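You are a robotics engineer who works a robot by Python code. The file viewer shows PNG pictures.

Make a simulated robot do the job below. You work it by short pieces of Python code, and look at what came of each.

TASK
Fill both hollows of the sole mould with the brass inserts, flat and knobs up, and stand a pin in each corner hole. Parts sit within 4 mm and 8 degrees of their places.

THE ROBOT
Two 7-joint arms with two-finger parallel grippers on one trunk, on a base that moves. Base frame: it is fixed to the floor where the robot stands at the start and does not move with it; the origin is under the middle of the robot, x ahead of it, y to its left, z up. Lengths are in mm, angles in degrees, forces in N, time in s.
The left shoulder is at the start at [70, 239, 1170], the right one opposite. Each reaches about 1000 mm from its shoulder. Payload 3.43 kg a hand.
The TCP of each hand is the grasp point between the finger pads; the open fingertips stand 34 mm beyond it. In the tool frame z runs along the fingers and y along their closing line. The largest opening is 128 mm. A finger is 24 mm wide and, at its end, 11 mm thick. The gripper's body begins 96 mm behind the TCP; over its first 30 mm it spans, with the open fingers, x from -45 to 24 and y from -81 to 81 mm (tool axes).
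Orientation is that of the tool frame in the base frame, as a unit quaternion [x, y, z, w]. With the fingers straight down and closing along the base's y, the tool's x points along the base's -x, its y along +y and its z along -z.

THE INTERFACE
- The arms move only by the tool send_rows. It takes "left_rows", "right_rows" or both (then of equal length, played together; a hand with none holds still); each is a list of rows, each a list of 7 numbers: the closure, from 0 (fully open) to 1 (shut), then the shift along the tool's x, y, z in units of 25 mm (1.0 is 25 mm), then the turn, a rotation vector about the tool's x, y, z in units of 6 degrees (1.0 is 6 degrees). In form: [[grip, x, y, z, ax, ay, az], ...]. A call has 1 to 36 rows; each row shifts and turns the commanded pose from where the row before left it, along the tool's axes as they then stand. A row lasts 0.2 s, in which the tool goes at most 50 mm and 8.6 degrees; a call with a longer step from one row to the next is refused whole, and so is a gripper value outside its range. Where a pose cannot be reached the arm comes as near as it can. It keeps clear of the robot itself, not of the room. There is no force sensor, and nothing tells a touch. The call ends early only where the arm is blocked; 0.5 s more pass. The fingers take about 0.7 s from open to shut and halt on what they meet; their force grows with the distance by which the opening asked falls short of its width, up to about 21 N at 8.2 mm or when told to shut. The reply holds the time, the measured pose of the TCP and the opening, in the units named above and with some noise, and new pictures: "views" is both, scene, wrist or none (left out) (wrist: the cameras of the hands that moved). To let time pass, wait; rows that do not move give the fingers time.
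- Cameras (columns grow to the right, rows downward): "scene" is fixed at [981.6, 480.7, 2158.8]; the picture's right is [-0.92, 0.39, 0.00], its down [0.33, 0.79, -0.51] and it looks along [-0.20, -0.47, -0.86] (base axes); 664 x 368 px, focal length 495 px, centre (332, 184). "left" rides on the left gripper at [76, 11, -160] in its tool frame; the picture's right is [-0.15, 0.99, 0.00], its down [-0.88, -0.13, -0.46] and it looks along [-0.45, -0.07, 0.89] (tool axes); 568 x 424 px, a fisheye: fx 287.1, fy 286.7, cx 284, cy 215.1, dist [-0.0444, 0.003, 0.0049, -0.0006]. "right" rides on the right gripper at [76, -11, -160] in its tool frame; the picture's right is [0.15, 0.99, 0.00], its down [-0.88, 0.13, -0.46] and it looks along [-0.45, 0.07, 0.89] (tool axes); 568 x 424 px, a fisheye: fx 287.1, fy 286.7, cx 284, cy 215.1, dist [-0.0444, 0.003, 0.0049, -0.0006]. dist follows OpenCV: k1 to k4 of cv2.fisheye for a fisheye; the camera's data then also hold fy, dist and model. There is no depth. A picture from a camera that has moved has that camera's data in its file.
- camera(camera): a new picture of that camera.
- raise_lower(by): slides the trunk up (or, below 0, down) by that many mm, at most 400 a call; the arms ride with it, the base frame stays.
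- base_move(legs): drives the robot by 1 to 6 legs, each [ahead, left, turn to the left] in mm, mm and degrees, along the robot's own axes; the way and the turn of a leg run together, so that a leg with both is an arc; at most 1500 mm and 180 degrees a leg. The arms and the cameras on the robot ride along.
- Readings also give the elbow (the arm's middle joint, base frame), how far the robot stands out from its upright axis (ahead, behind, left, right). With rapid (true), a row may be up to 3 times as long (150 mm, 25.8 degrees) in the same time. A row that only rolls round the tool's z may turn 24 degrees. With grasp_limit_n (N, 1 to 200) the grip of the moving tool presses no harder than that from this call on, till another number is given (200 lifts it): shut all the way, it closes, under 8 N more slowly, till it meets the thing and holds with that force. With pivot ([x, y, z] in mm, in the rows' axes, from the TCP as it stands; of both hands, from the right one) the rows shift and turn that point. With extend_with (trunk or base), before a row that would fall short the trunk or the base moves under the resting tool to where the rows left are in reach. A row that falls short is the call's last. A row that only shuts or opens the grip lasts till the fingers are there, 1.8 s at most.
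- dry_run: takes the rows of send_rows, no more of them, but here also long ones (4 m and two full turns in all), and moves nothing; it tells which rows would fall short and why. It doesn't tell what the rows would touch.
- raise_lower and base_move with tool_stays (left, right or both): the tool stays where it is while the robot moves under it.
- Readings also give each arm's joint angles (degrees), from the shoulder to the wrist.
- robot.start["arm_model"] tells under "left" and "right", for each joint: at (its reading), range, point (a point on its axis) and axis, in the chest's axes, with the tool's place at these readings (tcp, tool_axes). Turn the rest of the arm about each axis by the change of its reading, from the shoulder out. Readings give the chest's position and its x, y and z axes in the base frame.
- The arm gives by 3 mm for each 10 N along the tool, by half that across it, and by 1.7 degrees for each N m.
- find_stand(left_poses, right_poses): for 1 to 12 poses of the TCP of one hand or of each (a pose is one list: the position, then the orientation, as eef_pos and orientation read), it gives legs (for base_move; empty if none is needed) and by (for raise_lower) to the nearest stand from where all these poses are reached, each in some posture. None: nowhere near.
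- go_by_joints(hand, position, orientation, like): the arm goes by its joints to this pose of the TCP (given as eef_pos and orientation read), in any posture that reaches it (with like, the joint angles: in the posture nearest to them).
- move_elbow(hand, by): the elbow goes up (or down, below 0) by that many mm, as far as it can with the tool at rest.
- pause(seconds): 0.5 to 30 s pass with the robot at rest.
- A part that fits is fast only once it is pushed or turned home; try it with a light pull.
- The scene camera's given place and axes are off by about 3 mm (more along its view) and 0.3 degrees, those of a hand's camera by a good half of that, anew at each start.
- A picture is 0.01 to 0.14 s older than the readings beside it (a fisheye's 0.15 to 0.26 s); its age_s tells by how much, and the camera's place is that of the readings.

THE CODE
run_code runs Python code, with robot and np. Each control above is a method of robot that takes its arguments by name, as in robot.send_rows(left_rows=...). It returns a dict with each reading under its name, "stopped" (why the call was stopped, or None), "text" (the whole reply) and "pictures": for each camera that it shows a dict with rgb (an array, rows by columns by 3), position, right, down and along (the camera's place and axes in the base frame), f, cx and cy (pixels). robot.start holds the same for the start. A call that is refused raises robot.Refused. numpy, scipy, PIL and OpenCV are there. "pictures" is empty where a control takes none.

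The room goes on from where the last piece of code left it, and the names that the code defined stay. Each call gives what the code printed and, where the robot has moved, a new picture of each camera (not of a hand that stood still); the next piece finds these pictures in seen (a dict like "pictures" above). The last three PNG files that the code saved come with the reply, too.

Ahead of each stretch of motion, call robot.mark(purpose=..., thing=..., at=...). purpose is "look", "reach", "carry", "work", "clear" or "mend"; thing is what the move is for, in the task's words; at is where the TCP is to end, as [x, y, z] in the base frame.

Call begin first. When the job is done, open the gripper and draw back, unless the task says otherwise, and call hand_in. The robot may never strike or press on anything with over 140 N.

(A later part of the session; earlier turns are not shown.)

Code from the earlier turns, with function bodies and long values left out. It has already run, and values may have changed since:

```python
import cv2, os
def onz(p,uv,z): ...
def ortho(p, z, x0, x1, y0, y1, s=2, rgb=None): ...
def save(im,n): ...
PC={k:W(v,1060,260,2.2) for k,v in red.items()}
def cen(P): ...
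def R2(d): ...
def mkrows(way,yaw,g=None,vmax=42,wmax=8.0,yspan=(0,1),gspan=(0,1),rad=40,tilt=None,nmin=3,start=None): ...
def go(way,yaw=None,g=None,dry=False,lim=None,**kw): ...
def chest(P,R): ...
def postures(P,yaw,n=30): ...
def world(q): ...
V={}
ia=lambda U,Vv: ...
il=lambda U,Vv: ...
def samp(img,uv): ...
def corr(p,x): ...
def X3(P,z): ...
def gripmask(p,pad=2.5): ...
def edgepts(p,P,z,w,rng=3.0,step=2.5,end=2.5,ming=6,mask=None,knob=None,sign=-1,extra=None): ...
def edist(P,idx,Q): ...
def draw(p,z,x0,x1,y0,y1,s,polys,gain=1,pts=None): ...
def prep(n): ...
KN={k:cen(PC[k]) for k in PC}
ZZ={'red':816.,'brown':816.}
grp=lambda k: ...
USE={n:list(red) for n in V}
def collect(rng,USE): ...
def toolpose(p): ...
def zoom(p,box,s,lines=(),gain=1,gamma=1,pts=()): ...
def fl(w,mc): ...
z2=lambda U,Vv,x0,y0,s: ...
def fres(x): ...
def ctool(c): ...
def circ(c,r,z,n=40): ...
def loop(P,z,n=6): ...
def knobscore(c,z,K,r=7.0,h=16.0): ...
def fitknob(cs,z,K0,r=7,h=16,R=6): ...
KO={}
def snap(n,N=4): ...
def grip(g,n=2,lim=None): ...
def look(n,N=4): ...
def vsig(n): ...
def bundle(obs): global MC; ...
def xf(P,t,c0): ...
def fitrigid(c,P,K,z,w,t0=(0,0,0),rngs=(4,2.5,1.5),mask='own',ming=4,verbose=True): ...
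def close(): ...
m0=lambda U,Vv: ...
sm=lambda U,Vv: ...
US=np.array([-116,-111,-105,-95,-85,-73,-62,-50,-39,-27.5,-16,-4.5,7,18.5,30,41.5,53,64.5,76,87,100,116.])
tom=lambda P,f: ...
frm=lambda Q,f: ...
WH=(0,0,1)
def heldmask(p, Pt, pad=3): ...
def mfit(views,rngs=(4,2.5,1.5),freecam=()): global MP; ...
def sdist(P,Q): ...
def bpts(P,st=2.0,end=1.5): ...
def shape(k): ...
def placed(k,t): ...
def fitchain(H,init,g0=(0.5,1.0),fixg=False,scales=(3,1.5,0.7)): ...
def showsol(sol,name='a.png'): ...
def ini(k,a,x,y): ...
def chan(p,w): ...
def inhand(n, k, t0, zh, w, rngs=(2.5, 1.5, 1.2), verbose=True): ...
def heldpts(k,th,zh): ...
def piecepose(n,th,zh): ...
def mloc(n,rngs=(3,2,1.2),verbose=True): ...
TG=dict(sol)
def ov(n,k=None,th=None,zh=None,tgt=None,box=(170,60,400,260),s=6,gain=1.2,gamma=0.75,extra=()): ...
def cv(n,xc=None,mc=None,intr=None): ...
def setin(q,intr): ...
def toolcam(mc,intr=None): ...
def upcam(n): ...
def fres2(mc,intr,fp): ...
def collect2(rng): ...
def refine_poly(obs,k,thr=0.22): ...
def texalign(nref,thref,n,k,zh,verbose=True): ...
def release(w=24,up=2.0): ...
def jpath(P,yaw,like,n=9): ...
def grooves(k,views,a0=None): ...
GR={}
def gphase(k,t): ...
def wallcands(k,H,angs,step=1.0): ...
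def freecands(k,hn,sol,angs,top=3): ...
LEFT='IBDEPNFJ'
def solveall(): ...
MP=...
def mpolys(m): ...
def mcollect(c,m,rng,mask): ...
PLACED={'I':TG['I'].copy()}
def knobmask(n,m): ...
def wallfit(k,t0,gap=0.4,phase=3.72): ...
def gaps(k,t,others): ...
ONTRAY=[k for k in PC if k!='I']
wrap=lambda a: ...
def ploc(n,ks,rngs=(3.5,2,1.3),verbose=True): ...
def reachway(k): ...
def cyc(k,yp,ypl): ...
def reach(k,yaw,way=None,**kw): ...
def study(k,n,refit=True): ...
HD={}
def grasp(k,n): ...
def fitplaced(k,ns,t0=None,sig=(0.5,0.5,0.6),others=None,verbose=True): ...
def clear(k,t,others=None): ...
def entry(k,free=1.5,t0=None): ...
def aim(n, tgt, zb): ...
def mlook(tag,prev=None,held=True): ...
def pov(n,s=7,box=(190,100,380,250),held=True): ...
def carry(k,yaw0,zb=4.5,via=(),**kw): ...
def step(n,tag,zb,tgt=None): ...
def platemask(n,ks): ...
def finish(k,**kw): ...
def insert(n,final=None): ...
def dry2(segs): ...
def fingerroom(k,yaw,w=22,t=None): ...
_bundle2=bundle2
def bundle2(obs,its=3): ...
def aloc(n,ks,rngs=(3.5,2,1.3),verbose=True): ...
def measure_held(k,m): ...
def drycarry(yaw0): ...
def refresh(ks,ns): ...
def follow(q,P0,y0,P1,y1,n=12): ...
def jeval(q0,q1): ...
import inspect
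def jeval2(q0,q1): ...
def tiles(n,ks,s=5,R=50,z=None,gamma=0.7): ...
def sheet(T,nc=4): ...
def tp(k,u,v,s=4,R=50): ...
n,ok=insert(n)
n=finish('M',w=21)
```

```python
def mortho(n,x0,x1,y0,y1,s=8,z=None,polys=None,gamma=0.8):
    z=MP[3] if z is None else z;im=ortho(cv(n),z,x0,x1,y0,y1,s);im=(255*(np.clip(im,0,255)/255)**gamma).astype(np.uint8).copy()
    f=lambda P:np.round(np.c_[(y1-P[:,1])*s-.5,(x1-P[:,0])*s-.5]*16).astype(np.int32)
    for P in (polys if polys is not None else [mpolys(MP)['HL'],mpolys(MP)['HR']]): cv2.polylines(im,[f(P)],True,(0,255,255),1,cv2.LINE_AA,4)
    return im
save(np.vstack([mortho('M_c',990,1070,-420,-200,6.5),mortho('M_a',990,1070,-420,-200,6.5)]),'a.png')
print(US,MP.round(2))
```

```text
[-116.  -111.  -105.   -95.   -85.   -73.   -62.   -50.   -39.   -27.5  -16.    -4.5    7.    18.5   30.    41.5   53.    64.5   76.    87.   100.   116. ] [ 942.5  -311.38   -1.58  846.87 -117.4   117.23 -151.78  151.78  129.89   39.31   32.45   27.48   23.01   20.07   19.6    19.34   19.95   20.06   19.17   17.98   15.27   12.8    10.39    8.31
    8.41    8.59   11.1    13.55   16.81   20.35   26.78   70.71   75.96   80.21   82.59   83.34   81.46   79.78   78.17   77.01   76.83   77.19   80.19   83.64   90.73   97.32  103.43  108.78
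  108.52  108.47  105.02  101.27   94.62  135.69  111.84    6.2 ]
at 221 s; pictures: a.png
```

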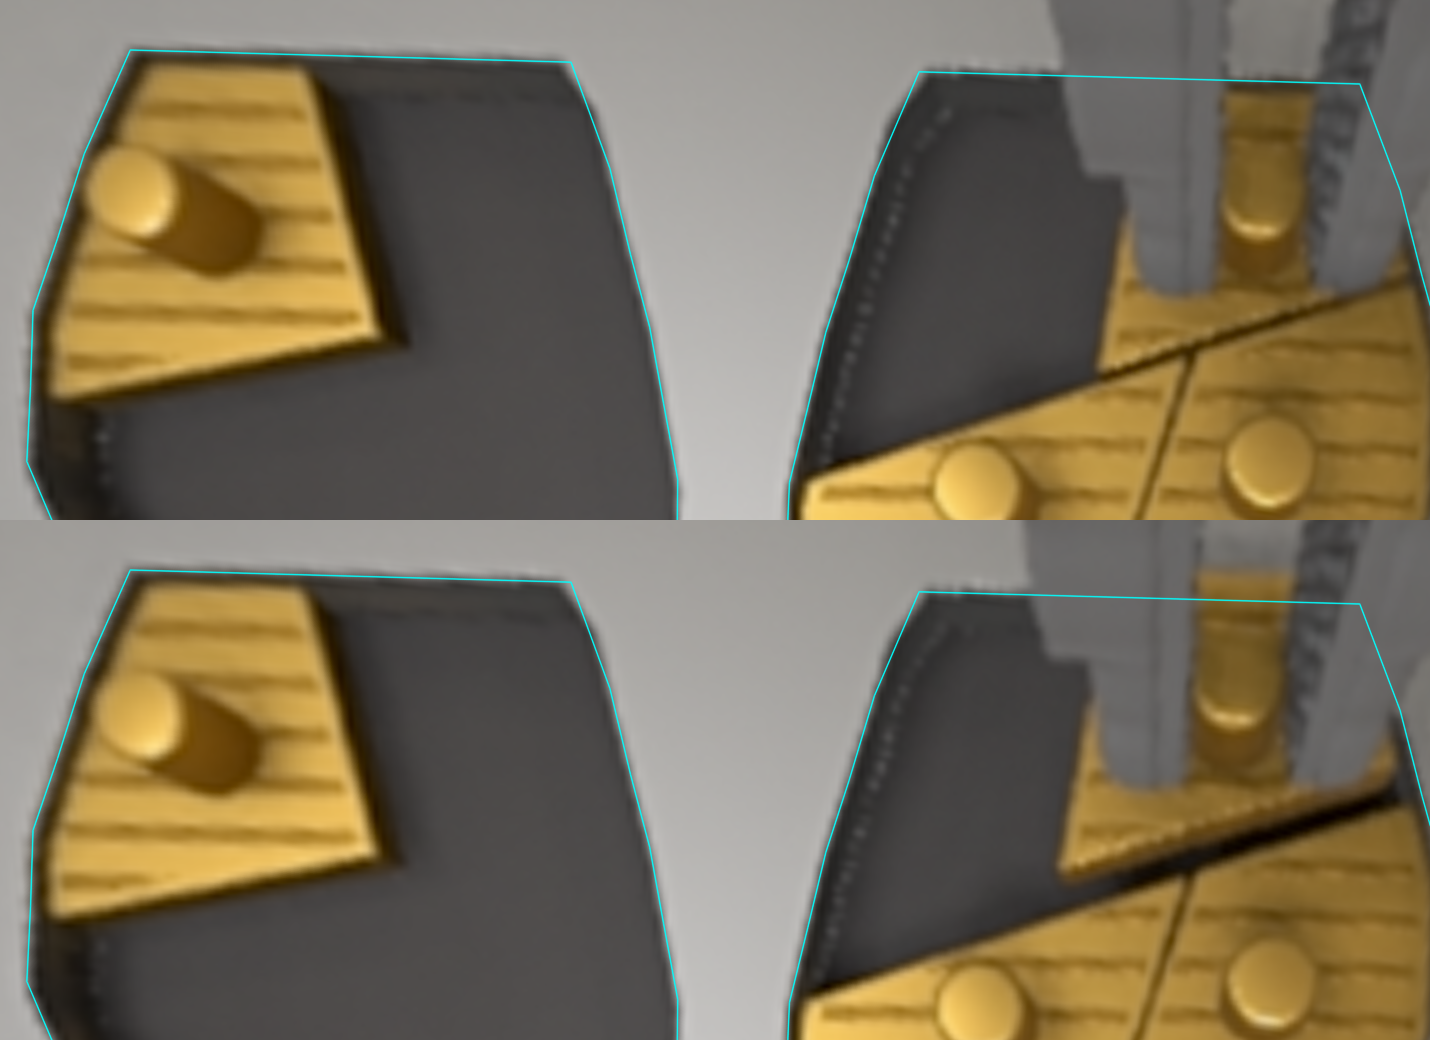

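```python
WALL={}
def densewall(hn,views,plot=None):
    H=mpolys(MP)[hn];D=[]
    for i in range(len(H)):
        a,b=H[i],H[(i+1)%len(H)];m=max(1,int(round(np.linalg.norm(b-a)/3.0)));D+=[a+(b-a)*j/m for j in range(m)]
    D=np.array(D);Qs=[];W=[]
    for n in views:
        c=cv(n);chan(V[n],WH);E=edgepts(c,H,MP[3],WH,rng=2.2,mask=V[n].get('mask2',V[n]['mask']),sign=1,ming=8,step=1.2,end=0.6)
        if len(E): E=E[E[:,3]>0.75];Qs.append(onz(c,E[:,1:3],MP[3])[:,:2]);W.append(E[:,3]**2)
    Q=np.vstack(Qs);W=np.concatenate(W);r=sdist(H,Q)
    e=np.roll(D,-1,0)-np.roll(D,1,0);e/=np.linalg.norm(e,axis=1)[:,None];nr=np.c_[e[:,1],-e[:,0]];off=np.zeros(len(D));cnt=np.zeros(len(D))
    for i,d in enumerate(D):
        s=np.abs((Q-d)@e[i])<1.6;s&=np.linalg.norm(Q-d,axis=1)<3.2;cnt[i]=s.sum()
        if s.sum()>=4: off[i]=np.median(r[s])
    WALL[hn]=tom(D+nr*off[:,None],MP[:3]);return D,off,cnt
def hollow(k):
    hn='HL' if k in LEFT else 'HR';return frm(WALL[hn],MP[:3]) if hn in WALL else mpolys(MP)[hn]
vs=[n for n in V if n[-2:] in('_a','_b','_c','_d')]
import matplotlib
matplotlib.use('Agg');import matplotlib.pyplot as plt
fig,ax=plt.subplots(2,1,figsize=(14,8))
for a,hn in zip(ax,('HL','HR')):
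    D,off,cnt=densewall(hn,vs);a.plot(off,'.-');a.plot(cnt/50,'k:');a.set_xticks(range(0,len(D),10));a.set_xticklabels(['%d\n%d'%tuple(D[i]) for i in range(0,len(D),10)]);a.grid();a.set_ylim(-1.5,1.5)
fig.savefig('a.png')
for fn in('clear','wallfit'):
    src=inspect.getsource(globals()[fn]);assert "mpolys(MP)['HL' if k in LEFT else 'HR']" in src
    exec(src.replace("mpolys(MP)['HL' if k in LEFT else 'HR']","hollow(k)"),globals())
```

```text
Traceback (most recent call last):
  File "code107", line 19, in <module>
    import matplotlib
ModuleNotFoundError: No module named 'matplotlib'
at 221 s; pictures: none, as the robot has not moved
```

```python
for hn in('HL','HR'):
    D,off,cnt=densewall(hn,vs);print(hn,' '.join('%d:%.1f%s'%(D[i,0],off[i],'' if cnt[i]>=4 else '?') for i in range(len(D))))
SRC={}
for fn in('clear','wallfit'):
    SRC[fn]=inspect.getsource(globals()[fn]);assert "mpolys(MP)['HL' if k in LEFT else 'HR']" in SRC[fn]
    exec(SRC[fn].replace("mpolys(MP)['HL' if k in LEFT else 'HR']","hollow(k)"),globals())
save(np.vstack([mortho('M_c',970,1070,-420,-200,6,polys=[hollow('J'),hollow('O')]),mortho('G_d',830,950,-420,-200,6,polys=[hollow('J'),hollow('O')])]),'a.png')
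```

```text
HL 826:0.1 827:0.3 829:0.4 831:0.4 833:0.2 835:0.2 837:0.2 839:0.6 842:0.6 844:0.4 847:0.1 849:0.2 852:0.4 854:0.4 857:0.3 860:0.3 863:0.2 866:0.2 869:0.1 871:0.2 874:0.1 877:0.2 880:0.1 883:0.2 886:0.2 889:0.3 892:0.1 895:0.1 897:-0.0 900:-0.4 903:0.2 906:0.2 909:-0.4 912:0.2 915:0.1 918:-0.8 920:0.3 923:-1.1 926:0.1 929:0.4 932:-0.9 935:0.1 938:0.2 941:0.1 944:0.3 946:0.7 949:0.7 952:0.7 955:0.7 958:0.8 961:0.3 964:0.1 967:0.2 970:0.2 972:0.0 975:-0.0 978:0.1 981:0.1 984:0.1 987:0.0 990:0.1 993:0.3 996:-0.1 999:-0.1 1002:-0.1 1005:-0.1 1007:-0.1 1010:-0.0 1013:-0.0 1016:-0.0 1019:-0.0 1022:-0.1 1025:-0.1 1028:-0.1 1030:-0.0 1033:-0.1 1036:-0.1 1038:-0.1 1041:-0.1 1044:-0.1 1046:0.2 1049:0.5 1052:0.7 1054:0.1 1057:-0.6 1060:-0.9 1060:0.2 1060:0.2 1060:0.2 1060:0.3 1060:0.3 1060:0.2 1061:0.2 1061:0.2 1061:0.2 1061:0.1 1061:0.2 1061:0.2 1061:0.1 1061:0.2 1061:0.3 1061:0.2 1061:0.2 1061:0.2 1061:0.2 1062:0.2 1062:0.2 1062:0.1 1062:0.0 1059:0.1 1056:0.2 1054:0.3 1051:0.1 1048:0.0 1046:-0.1 1043:-0.1 1041:0.1 1038:0.1 1035:-0.0 1033:-0.0 1030:-0.1 1027:-0.1 1025:-0.2 1022:-0.2 1019:0.1 1016:0.1 1013:0.0 1010:0.0 1007:-0.0 1004:-0.1 1001:-0.2 999:-0.2 996:0.3 993:0.2 990:0.1 987:-0.0 984:0.1 981:0.1 978:0.2 975:0.2 972:0.3 969:0.2 966:0.2 963:0.2 961:0.2 958:0.2 956:0.2 954:0.2 951:0.2 948:-0.2 945:-0.1 943:-0.0 940:0.1 937:0.1 934:0.1 931:0.2 928:0.2 925:-0.2 922:-0.2 919:-0.0 916:0.2 913:0.2 910:0.2 908:0.1 905:0.0 902:-0.1 899:-0.0 896:0.0 894:0.2 891:0.1 887:0.2 884:0.1 881:0.0 879:0.0 876:-0.0 873:0.1 870:0.1 867:0.1 864:0.1 861:0.2 858:0.1 855:0.2 852:0.1 848:-0.0 845:0.3 841:0.6 838:-0.1 835:0.0 832:0.2 829:0.2 827:-0.1 827:0.0 826:0.0 826:0.0 826:0.0 826:0.0 826:0.0 826:0.0 826:0.0 826:0.1
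HR 823:-0.1 825:0.0 828:0.1 831:-0.2 834:-0.3 837:0.5 840:0.2 844:-0.1 847:0.0 850:0.2 854:0.1 857:0.0 860:-0.0 863:0.0 866:-0.0 869:0.0 871:-0.0 874:0.0 877:0.0 880:0.0 883:0.0 886:0.0 889:0.1 892:-0.0 895:-0.1 898:-0.1 900:0.1 903:0.1 906:0.1 909:0.1 912:0.1 915:0.1 918:-0.1 921:-0.1 924:0.2 926:0.3 929:0.2 932:0.3 935:0.2 938:0.1 941:-0.0 944:-0.1 947:0.3 949:0.2 951:0.2 954:0.2 956:0.1 958:0.1 961:0.1 964:0.2 967:0.2 970:0.2 972:0.1 975:0.0 978:0.0 981:-0.0 984:0.1 987:0.2 990:0.2 992:-0.3 995:-0.3 998:-0.3 1001:-0.3 1004:-0.1 1007:-0.1 1010:-0.1 1013:-0.0 1016:-0.4 1019:-0.4 1021:-0.2 1024:0.0 1027:0.0 1030:0.0? 1032:0.0? 1035:0.0? 1038:0.0? 1040:0.0? 1043:0.0? 1046:0.0? 1048:0.0? 1051:0.0? 1054:0.0? 1057:0.0? 1057:0.4 1057:0.2 1057:0.4 1057:0.2 1057:0.0? 1057:0.0? 1057:0.0? 1057:0.0? 1057:0.0? 1057:0.0? 1057:0.0? 1058:0.0? 1058:0.0? 1058:0.0? 1058:0.0? 1058:0.3 1058:0.5 1058:0.4 1058:0.3 1058:0.0? 1058:0.0? 1058:0.0? 1058:-0.7 1056:-0.2 1053:0.3 1050:1.0 1048:0.9 1045:0.4 1042:0.1 1040:0.0 1037:0.0 1035:0.1 1032:0.2 1029:0.2 1027:0.2 1024:0.2 1021:0.2 1018:0.2 1015:0.3 1013:0.2 1010:0.2 1007:0.2 1004:0.1 1001:0.1 998:0.1 995:0.1 992:0.3 989:0.1 987:0.0 984:-0.0 981:-0.0 978:-0.0 975:-0.1 972:-0.0 969:0.3 966:0.2 963:0.0 960:0.1 957:0.0 954:0.0 952:0.1 949:0.1 946:0.1 943:0.1 940:-0.0 937:-0.0 934:0.0 931:0.0 928:0.1 925:0.1 922:-0.1 919:-0.0 916:0.0 914:0.0 911:0.1 908:0.1 905:0.1 902:0.1 899:-0.1 896:-0.1 894:0.0 891:0.0 888:0.0 885:0.0 882:0.0 879:-0.1 876:0.1 873:0.1 870:0.1 868:-0.1 865:-0.0 862:-0.1 858:-0.1 855:-0.0 853:0.1 850:-0.0 848:-0.1 845:-0.2 843:0.0 840:0.2 838:0.2 835:-0.3 833:-0.3 831:-0.2 829:-0.1 827:-0.0 825:-0.1 824:-0.1 823:-0.0 823:-0.1 823:-0.1 823:-0.0 823:-0.1 823:-0.0 823:-0.1 823:-0.0 823:-0.0
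at 221 s; pictures: a.png
```

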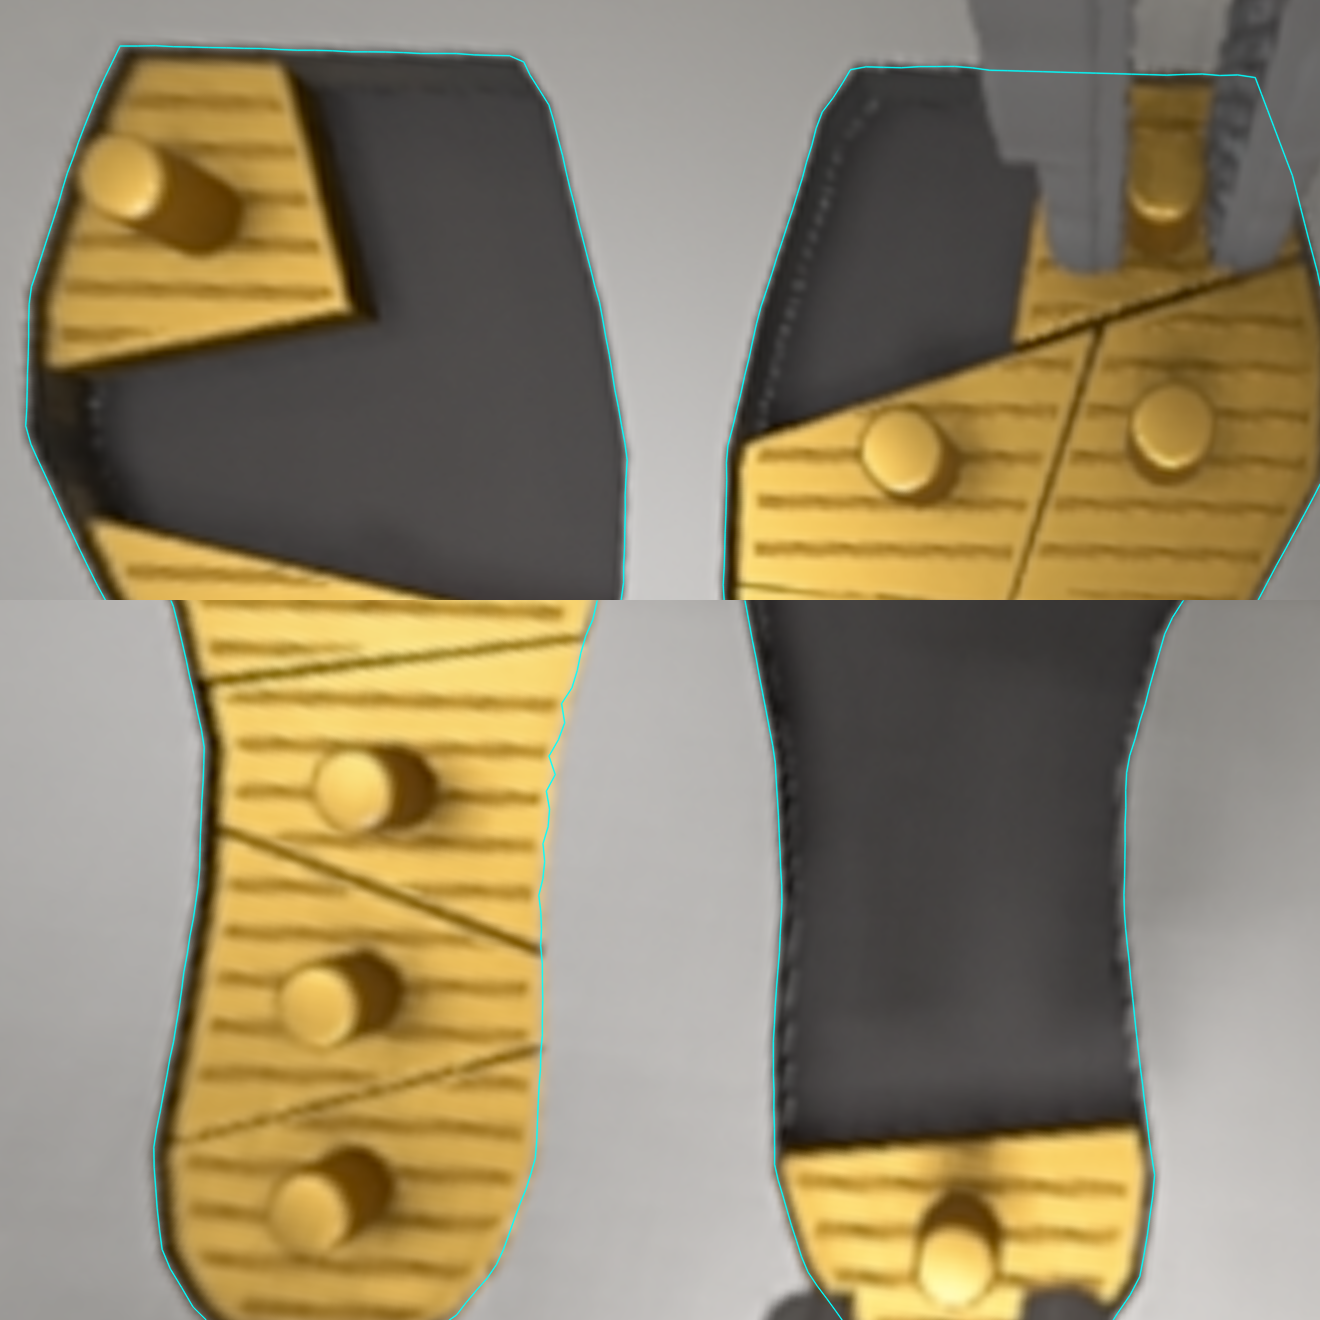

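```python
def setknob(k,views,R=5):
    old=KO.get(k,cen(PC[k])).copy();KO[k],sc=fitknob([cv(v) for v in views],ZZ['brown'],old,6.8,16,R);KN[k]=KO[k];TG[k][:2]+=R2(TG[k][2])@(KO[k]-old);GR[k]=grooves(k,views);print(k,KO[k].round(1),(KO[k]-old).round(1),round(sc,2))
for k in 'ONP': setknob(k,['M_t','M_h']);TG[k]=wallfit(k,TG[k]);print([(y,fingerroom(k,y,21)) for y in range(-90,90,15)])
cyc('O',-78,65)
```

```text
O [ 569.7 -611.6] [2.7 0.8] 0.97
O [1028.48 -348.68  142.38] wall gap [-0.29  0.25  0.36  0.64] (np.float64(3.83), np.float64(0.06))
[(-90, (-0.8, 6.6)), (-75, (-4.0, 6.3)), (-60, (-6.1, 3.9)), (-45, (-6.9, 4.8)), (-30, (-5.9, 9.6)), (-15, (-4.3, 13.9)), (0, (-6.3, 16.2)), (15, (-6.9, 16.3)), (30, (-5.7, 13.1)), (45, (-2.8, 8.3)), (60, (1.2, 4.2)), (75, (3.8, 4.5))]
N [ 619.7 -738.8] [-2.5  1.8] 1.36
N [ 996.66 -278.44  284.08] wall gap [-0.13  0.21  0.38  0.62] (np.float64(3.62), np.float64(0.36))
[(-90, (9.6, 11.2)), (-75, (8.4, 13.7)), (-60, (4.5, 18.7)), (-45, (2.1, 22.7)), (-30, (1.2, 25.1)), (-15, (0.7, 22.0)), (0, (2.0, 17.4)), (15, (1.9, 12.8)), (30, (1.0, 11.2)), (45, (0.8, 13.2)), (60, (2.2, 14.3)), (75, (5.2, 12.5))]
P [ 534.7 -761. ] [-0.7 -0.5] 1.32
P [ 999.46 -233.45  220.91] wall gap [0.19 0.27 0.44 0.52] (np.float64(3.65), np.float64(-0.01))
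[(-90, (6.9, 7.3)), (-75, (11.1, 6.7)), (-60, (7.6, 4.3)), (-45, (5.3, 5.9)), (-30, (4.6, 10.8)), (-15, (2.8, 15.0)), (0, (2.6, 18.2)), (15, (3.8, 16.4)), (30, (4.4, 13.2)), (45, (2.7, 8.1)), (60, (2.7, 4.5)), (75, (4.0, 5.5))]
[11, 23] every row is in reach
at 221 s; pictures: scene
```

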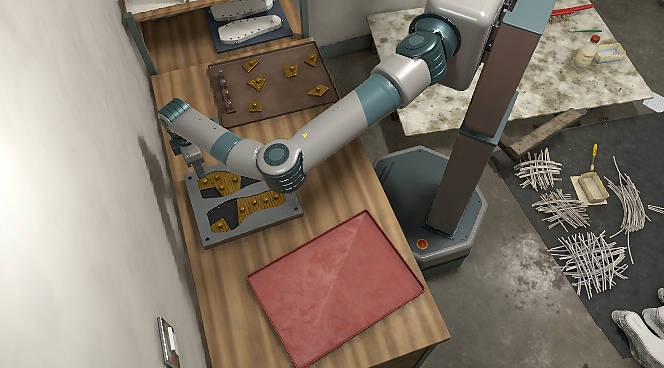

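```python
n=reach('O',-70);aloc(n,USE[n]);study('O',n);print(GR['O'],ZZ)
```

```text
t 225.6 n 18 P [ 567.7 -613.9  906.9] err [-0.9 -1.1  1.3] rot err [-0.07 -0.09  0.11] w 31.7 q [66.4, 31.4, -86.4, 124.6, 68.2, -94.0, 71.8] elb [814.2, -379.9, 1129.0]
O_h cam-tcp - cmd [ 1.1  0.4 -1. ] reading - cmd [ 1.   0.8 -1.3] rot [-0.02 -0.12 -0.04]
 ploc O_h [-0.73  0.03  0.57 -0.01 -0.02 -0.06] n 83 mad 0.09 ['J', 'N', 'O']
 aloc O_h [-1.04 -0.07  0.62  0.01 -0.05  0.01] sd z 0.42 n 116 mad 0.19 ['MO', 'hNR', 'J', 'N', 'O']
cost 632 n 14049 z [832.5  833.43 846.9 ] +- [0.81 1.26 0.81] rel 0.23 MC [-0.52  1.18 -0.89 -0.07 -0.21 -0.11] IN [1.14 0.38 0.38]
O edge 3 len 54 bend 0.99 at 35.5 0.17
cost 599 n 14031 z [832.5  833.65 846.89] +- [0.81 1.26 0.81] rel 0.23 MC [-0.53  1.18 -0.88 -0.07 -0.21 -0.11] IN [1.15 0.38 0.38]
knob [ 569.98 -611.37] [0.1 0. ] ['M_t', 'M_h', 'M_g', 'O_h']
O [1028.59 -348.68  142.38] wall gap [0.25 0.31 0.4  0.52] (np.float64(3.88), np.float64(0.05))
{'C': [1.7, 1.77, 1.83], 'M': [1.57, 1.63, 1.69]}
(np.float64(36.1), np.float64(1.0505814421415556), np.float64(0.08709223550942997)) {'red': np.float64(832.4959121439218), 'brown': np.float64(833.6494685317307)}
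at 226 s; pictures: scene, left, a.png
```

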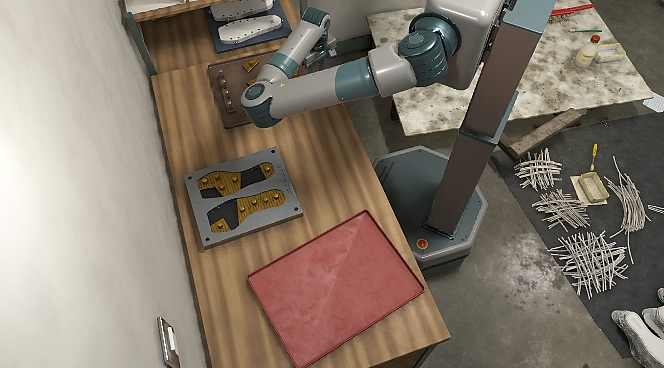

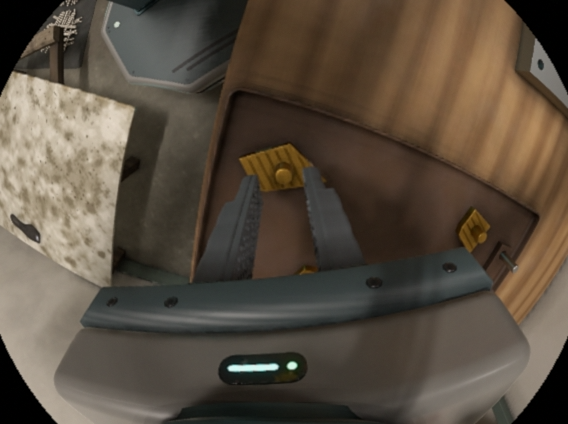

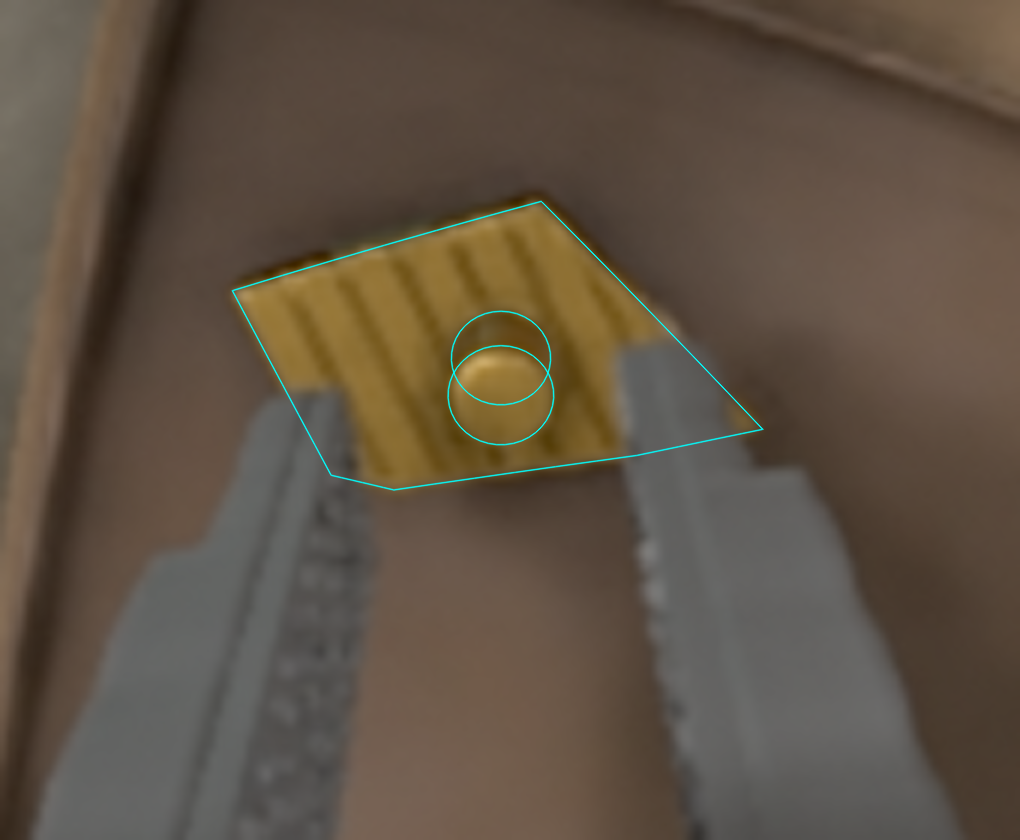

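```python
ZG=41.0
grasp('O','O_h');save(cv2.imread('a.png')[...,::-1],'b.png')
assert abs(HD['th'][0])<2 and abs(HD['th'][1])<2 and -43.5<HD['zh']<-39.5
HD['entry']=entry('O');assert drycarry(72);n=carry('O',72,zb=5)
```

```text
off [ 0.8  0.4 -0.8] move [  0.6   1.  -30.1]
t 227.4 n 4 P [ 569.8 -610.8  874. ] err [ 0.6  1.  -1.4] rot err [-0.07 -0.09  0.11] w 31.7 q [63.8, 31.8, -88.0, 122.9, 64.6, -92.0, 70.3] elb [809.8, -369.6, 1115.9]
w 13.3 None 228.4
O_g cam-tcp - cmd [0.6 1.6 0.8] reading - cmd [ 0.4  0.5 -1.3] rot [ 0.1  -0.08 -0.01]
 aloc O_g [ 0.13 -0.69 -0.35 -0.   -0.03  0.01] sd z 0.5 n 54 mad 0.12 ['MO', 'J', 'O']
 aloc O_g [-0.19 -0.33  0.17 -0.01  0.   -0.04] sd z 0.94 n 27 mad 0.08 ['MO', 'J']
 rigid [ 0.52 -0.22 70.17] n 35 mean 0.07 mad 0.13
before closing [  0.54  -0.27 -42.19] 70.0 tilt [-0.1 -0.1]
  nominal [1028.59 -348.68  142.38] {'wall': 0.25, 'C': 1.7, 'M': 1.57}
  entry [1027.96 -349.17  142.34] {'wall': 0.88, 'C': 0.94, 'M': 0.99}
27 every row is in reach
t 235.8 n 27 P [1026.3 -349.8  902.9] err [-0.1 -0.1  0.4] rot err [-0.03 -0.16 -0.31] w 13.3 q [58.3, 73.4, -70.3, 84.0, 82.1, -78.1, 131.8] elb [831.6, -81.4, 1212.0]
O_a cam-tcp - cmd [1.5 1.3 1.5] reading - cmd [ 0.2 -0.4  0.1] rot [ 0.06 -0.16 -0.33]
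 mloc O_a [-0.1  -0.7  -1.33  0.12 -0.   -0.02] n 477 mad 0.14
 tex O_a [ 0.39 -0.39 70.46] ncc 0.78 3150
  O_a insert error [ 0.35  0.93 -0.35] underside over rim 5.7 tilt [-0.17 -0.18]
at 236 s; pictures: scene, left, b.png, a.png
```

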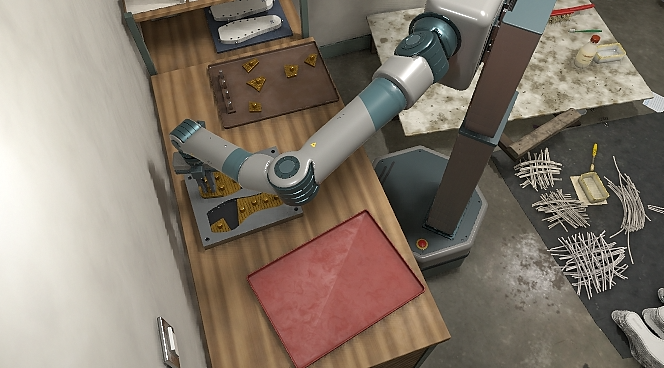

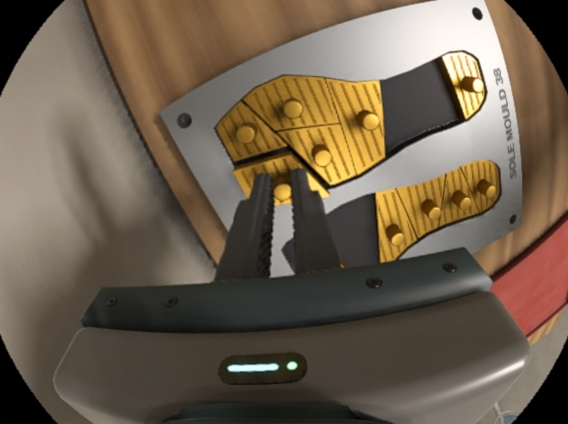

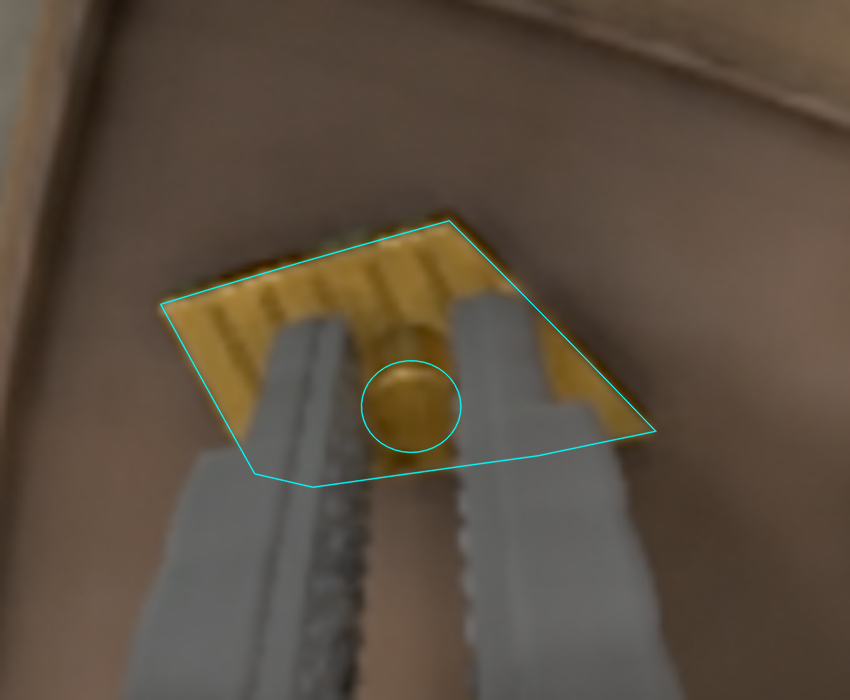

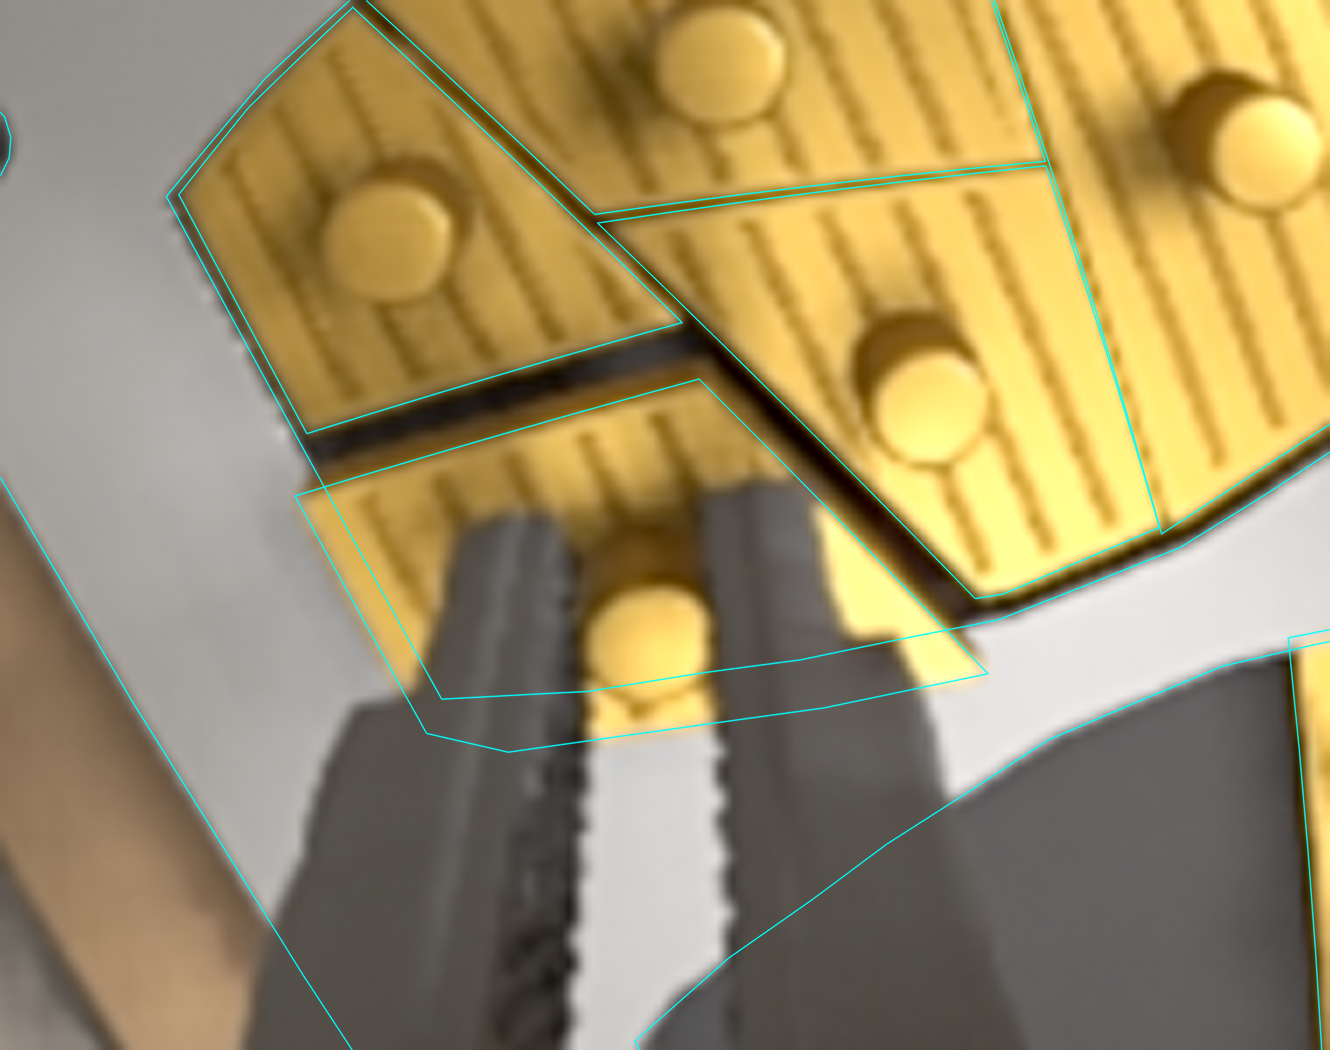

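```python
n=step(n,'_a2',1.8)
if np.abs(HD['err'][:2]).max()<0.9:
    n,ok=insert(n,HD['entry']);print(ok)
```

```text
O_a insert error [ 0.35  0.93 -0.35] underside over rim 5.7 tilt [-0.17 -0.18]
t 237.1 n 2 P [1027.1 -350.2  898.4] err [ 1.   0.4 -0.2] rot err [-0.02 -0.16 -0.09] w 13.2 q [58.0, 73.0, -70.3, 83.5, 82.0, -77.9, 132.2] elb [831.7, -81.1, 1212.9]
O_a2 cam-tcp - cmd [2.2 1.  0.7] reading - cmd [ 0.9  0.4 -0.3] rot [ 0.13 -0.2  -0.26]
 mloc O_a2 [-0.37 -0.7  -1.03  0.1   0.1   0.07] n 474 mad 0.14
 tex O_a2 [ 0.4  -0.37 70.46] ncc 0.78 3150
  O_a2 insert error [ 0.04 -0.17  0.15] underside over rim 1.2 tilt [-0.1  -0.23]
  O_a2 insert error [ 0.04 -0.17  0.15] underside over rim 1.2 tilt [-0.1  -0.23]
O_b cam-tcp - cmd [0.2 0.1 0.9] reading - cmd [0.8 0.  0.1] rot [-0.02 -0.13  0.12]
 mloc O_b [ 0.75  0.22 -1.28  0.21  0.07 -0.16] n 461 mad 0.14
 tex O_b [ 0.43 -0.4  70.47] ncc 0.77 3150
  O_b insert error [-0.59  0.08  0.16] underside over rim -6.9 tilt [-0.06 -0.18]
  O_b insert error [-0.59  0.08  0.16] underside over rim -6.9 tilt [-0.06 -0.18]
t 240.6 n 3 P [1027.1 -349.8  884.9] err [0.5 0.7 1.3] rot err [-0.03 -0.16  0.22] w 13.3 q [56.8, 72.4, -70.5, 82.8, 81.8, -76.4, 132.1] elb [830.2, -84.9, 1205.6]
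O_c cam-tcp - cmd [ 0.5 -0.1  0.8] reading - cmd [0.5 0.7 1.2] rot [ 0.   -0.05  0.09]
 mloc O_c [0.2  0.22 0.57 0.17 0.02 0.02] n 458 mad 0.14
 tex O_c [ 0.43 -0.35 70.32] ncc 0.77 3150
  O_c insert error [-0.33 -0.16  0.15] underside over rim -11.9 tilt [-0.03 -0.18]
CHECK seat
False
at 241 s; pictures: scene, left, a.png
```

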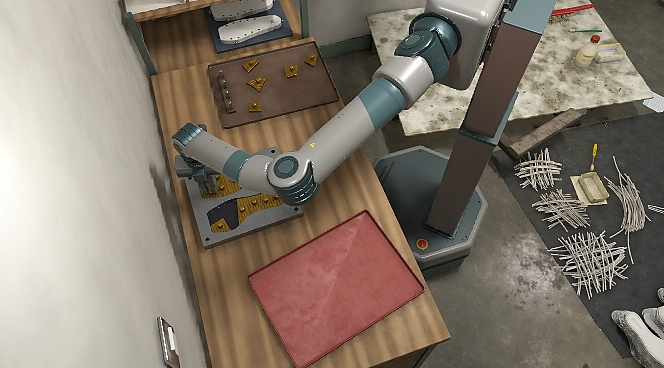

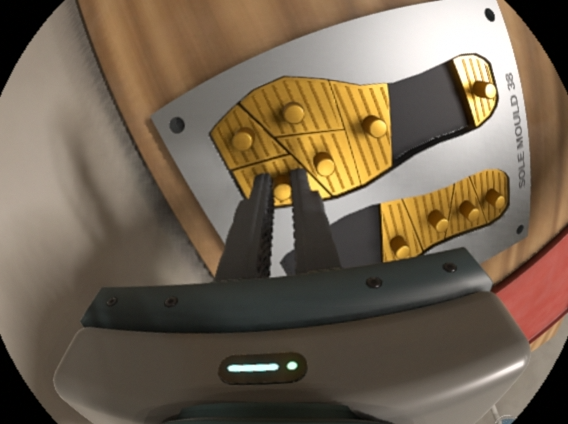

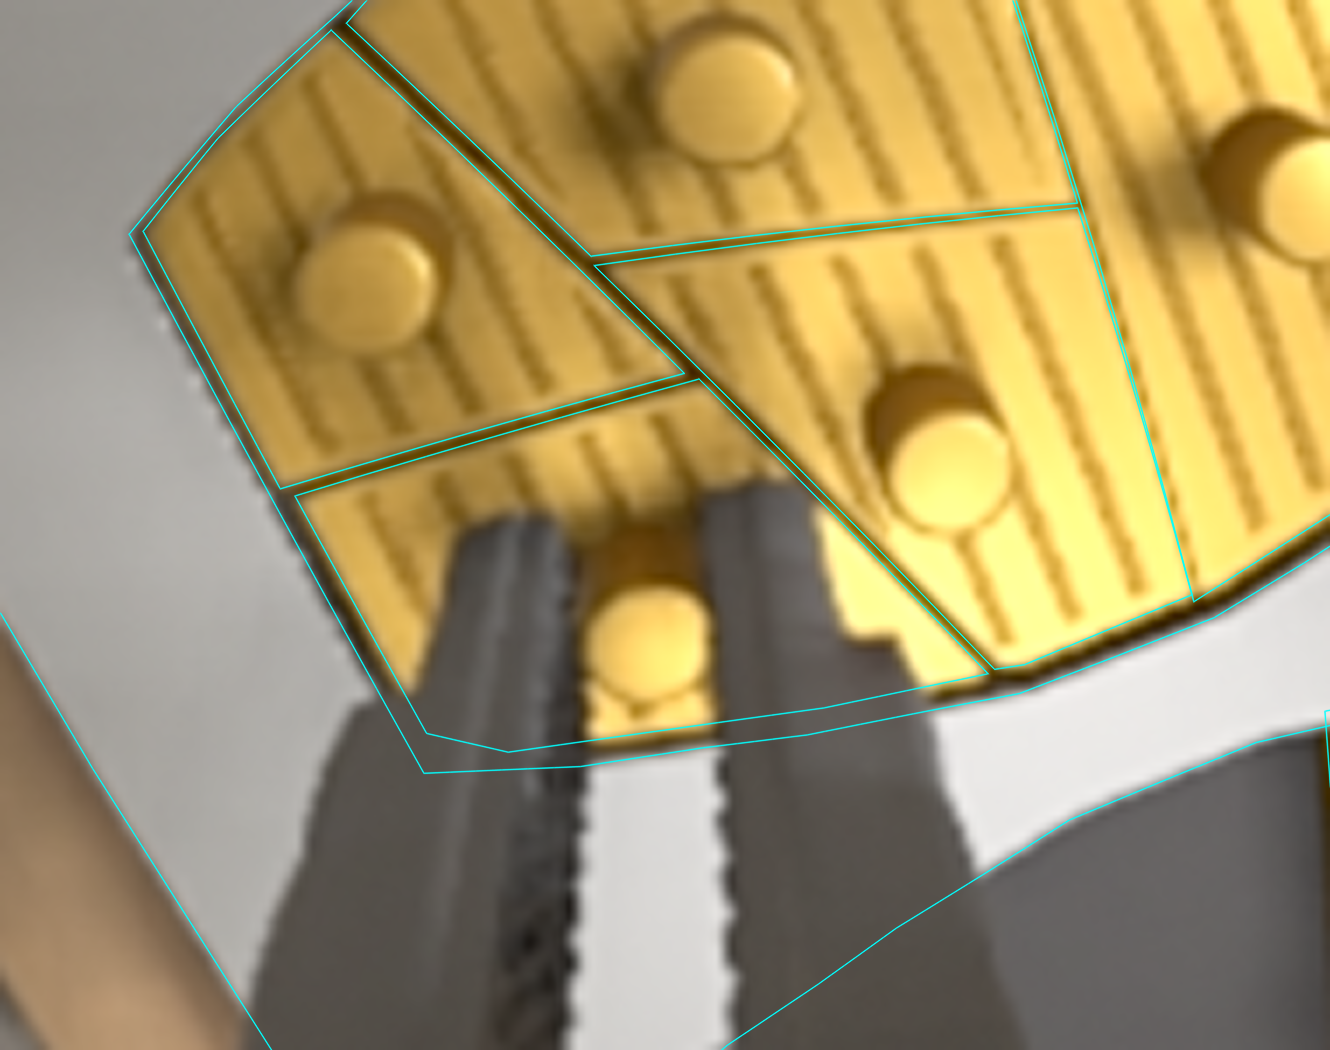

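```python
n=finish('O',w=21)
SRC['_bundle2']=inspect.getsource(_bundle2)
src=SRC['_bundle2'].replace('def bundle2','def _bundle2').replace("row([20,21],[5,5])","row([20,21],[5,5]);row([0,1],[8,-8])");exec(src,globals())
obs=collect2(1.5);bundle2(obs,2)
```

```text
w 20.8 None
t 243.2 n 4 P [1028.3 -351.   938.7] err [ 1.7 -0.5  0.7] rot err [ 0.09  0.07 -0.19] w 20.8 q [60.4, 74.2, -68.0, 85.4, 82.6, -82.8, 132.1] elb [829.2, -77.8, 1220.2]
O_d cam-tcp - cmd [1.3 0.1 1.3] reading - cmd [ 1.8 -0.7  0.9] rot [ 0.07 -0.04 -0.37]
 mloc O_d [-0.04  0.13 -0.94  0.15 -0.    0.  ] n 535 mad 0.13
cost 607 n 14298 z [832.56 832.57 846.93] +- [0.8  0.81 0.81] rel 0.23 MC [-0.5   1.2  -0.87 -0.07 -0.21 -0.1 ] IN [1.19 0.41 0.37]
at 244 s; pictures: scene, left, b.png
```

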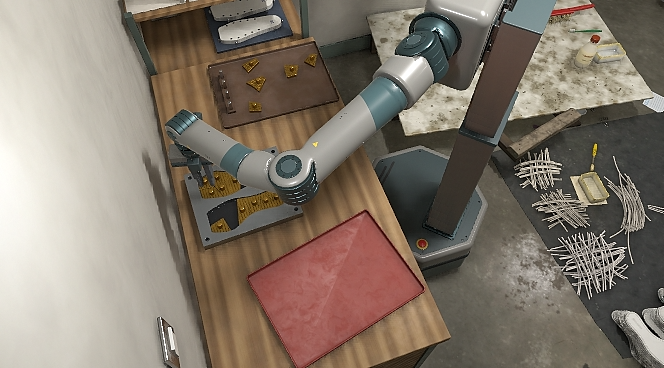

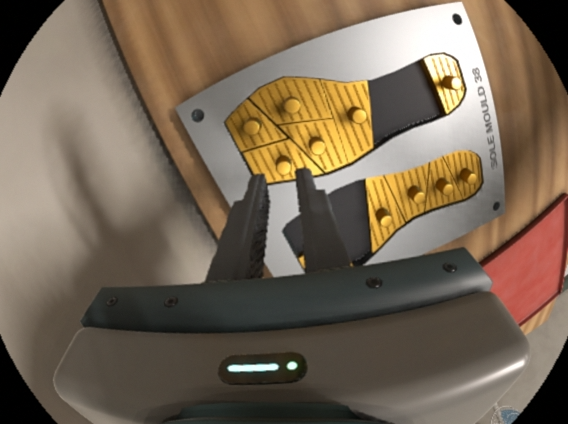

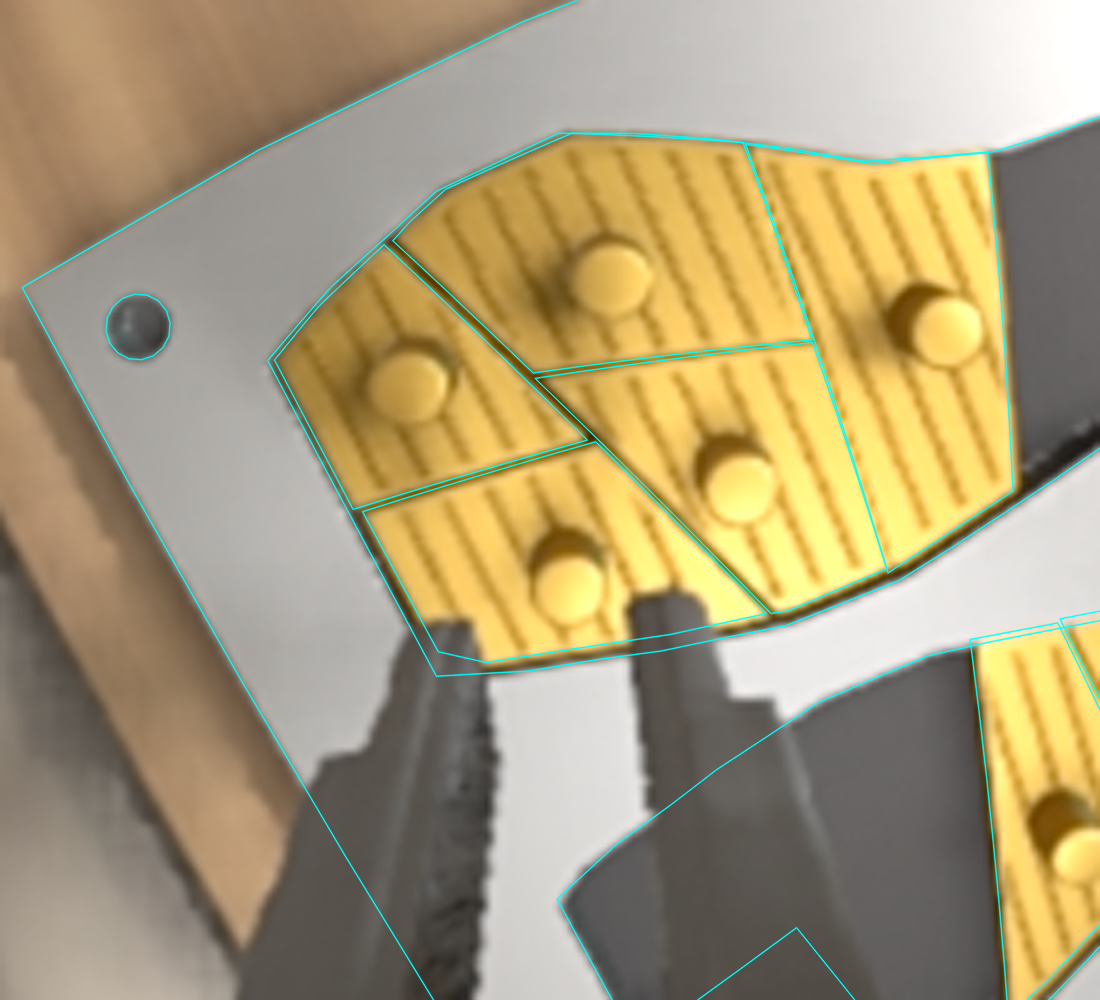

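```python
cyc('P',-25,-164)
n=reach('P',-25);aloc(n,USE[n]);study('P',n);print(GR['P'],ZZ)
```

```text
[13, 28] every row is in reach
t 249.0 n 22 P [ 534.9 -761.7  905.8] err [ 0.8 -0.4  0.4] rot err [ 0.05  0.22 -0.07] w 31.6 q [69.0, 13.8, -84.2, 99.1, 69.9, -93.4, 108.8] elb [745.1, -493.3, 1131.3]
P_h cam-tcp - cmd [1.6 1.5 1.6] reading - cmd [1.5 1.  0.6] rot [-0.04  0.14  0.04]
 ploc P_h [ 0.88  0.2  -0.43  0.02  0.   -0.03] n 49 mad 0.17 ['P']
 aloc P_h [ 0.88  0.2  -0.43  0.02  0.   -0.03] sd z 0.84 n 49 mad 0.17 ['P']
cost 639 n 14365 z [832.51 832.52 846.92] +- [0.8  0.81 0.81] rel 0.23 MC [-0.5   1.21 -0.86 -0.07 -0.21 -0.1 ] IN [1.19 0.4  0.37]
P edge 2 len 42 bend 0.41 at 23.5 0.44
cost 610 n 14343 z [832.5  832.5  846.91] +- [0.8  0.81 0.81] rel 0.23 MC [-0.5   1.2  -0.87 -0.07 -0.21 -0.1 ] IN [1.2  0.4  0.37]
knob [ 534.94 -761.23] [ 0.2 -0.1] ['M_t', 'M_h', 'M_g', 'P_h']
P [ 999.44 -233.51  220.81] wall gap [0.22 0.31 0.43 0.49] (np.float64(3.68), np.float64(-0.01))
{'E': [0.92, 1.08, 1.24], 'F': [-0.39, -0.23, -0.11]}
(np.float64(137.6), np.float64(-0.8578787962959349), np.float64(0.044955645585800764)) {'red': np.float64(832.4957223411293), 'brown': np.float64(832.5000712233971)}
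at 250 s; pictures: scene, left, a.png
```

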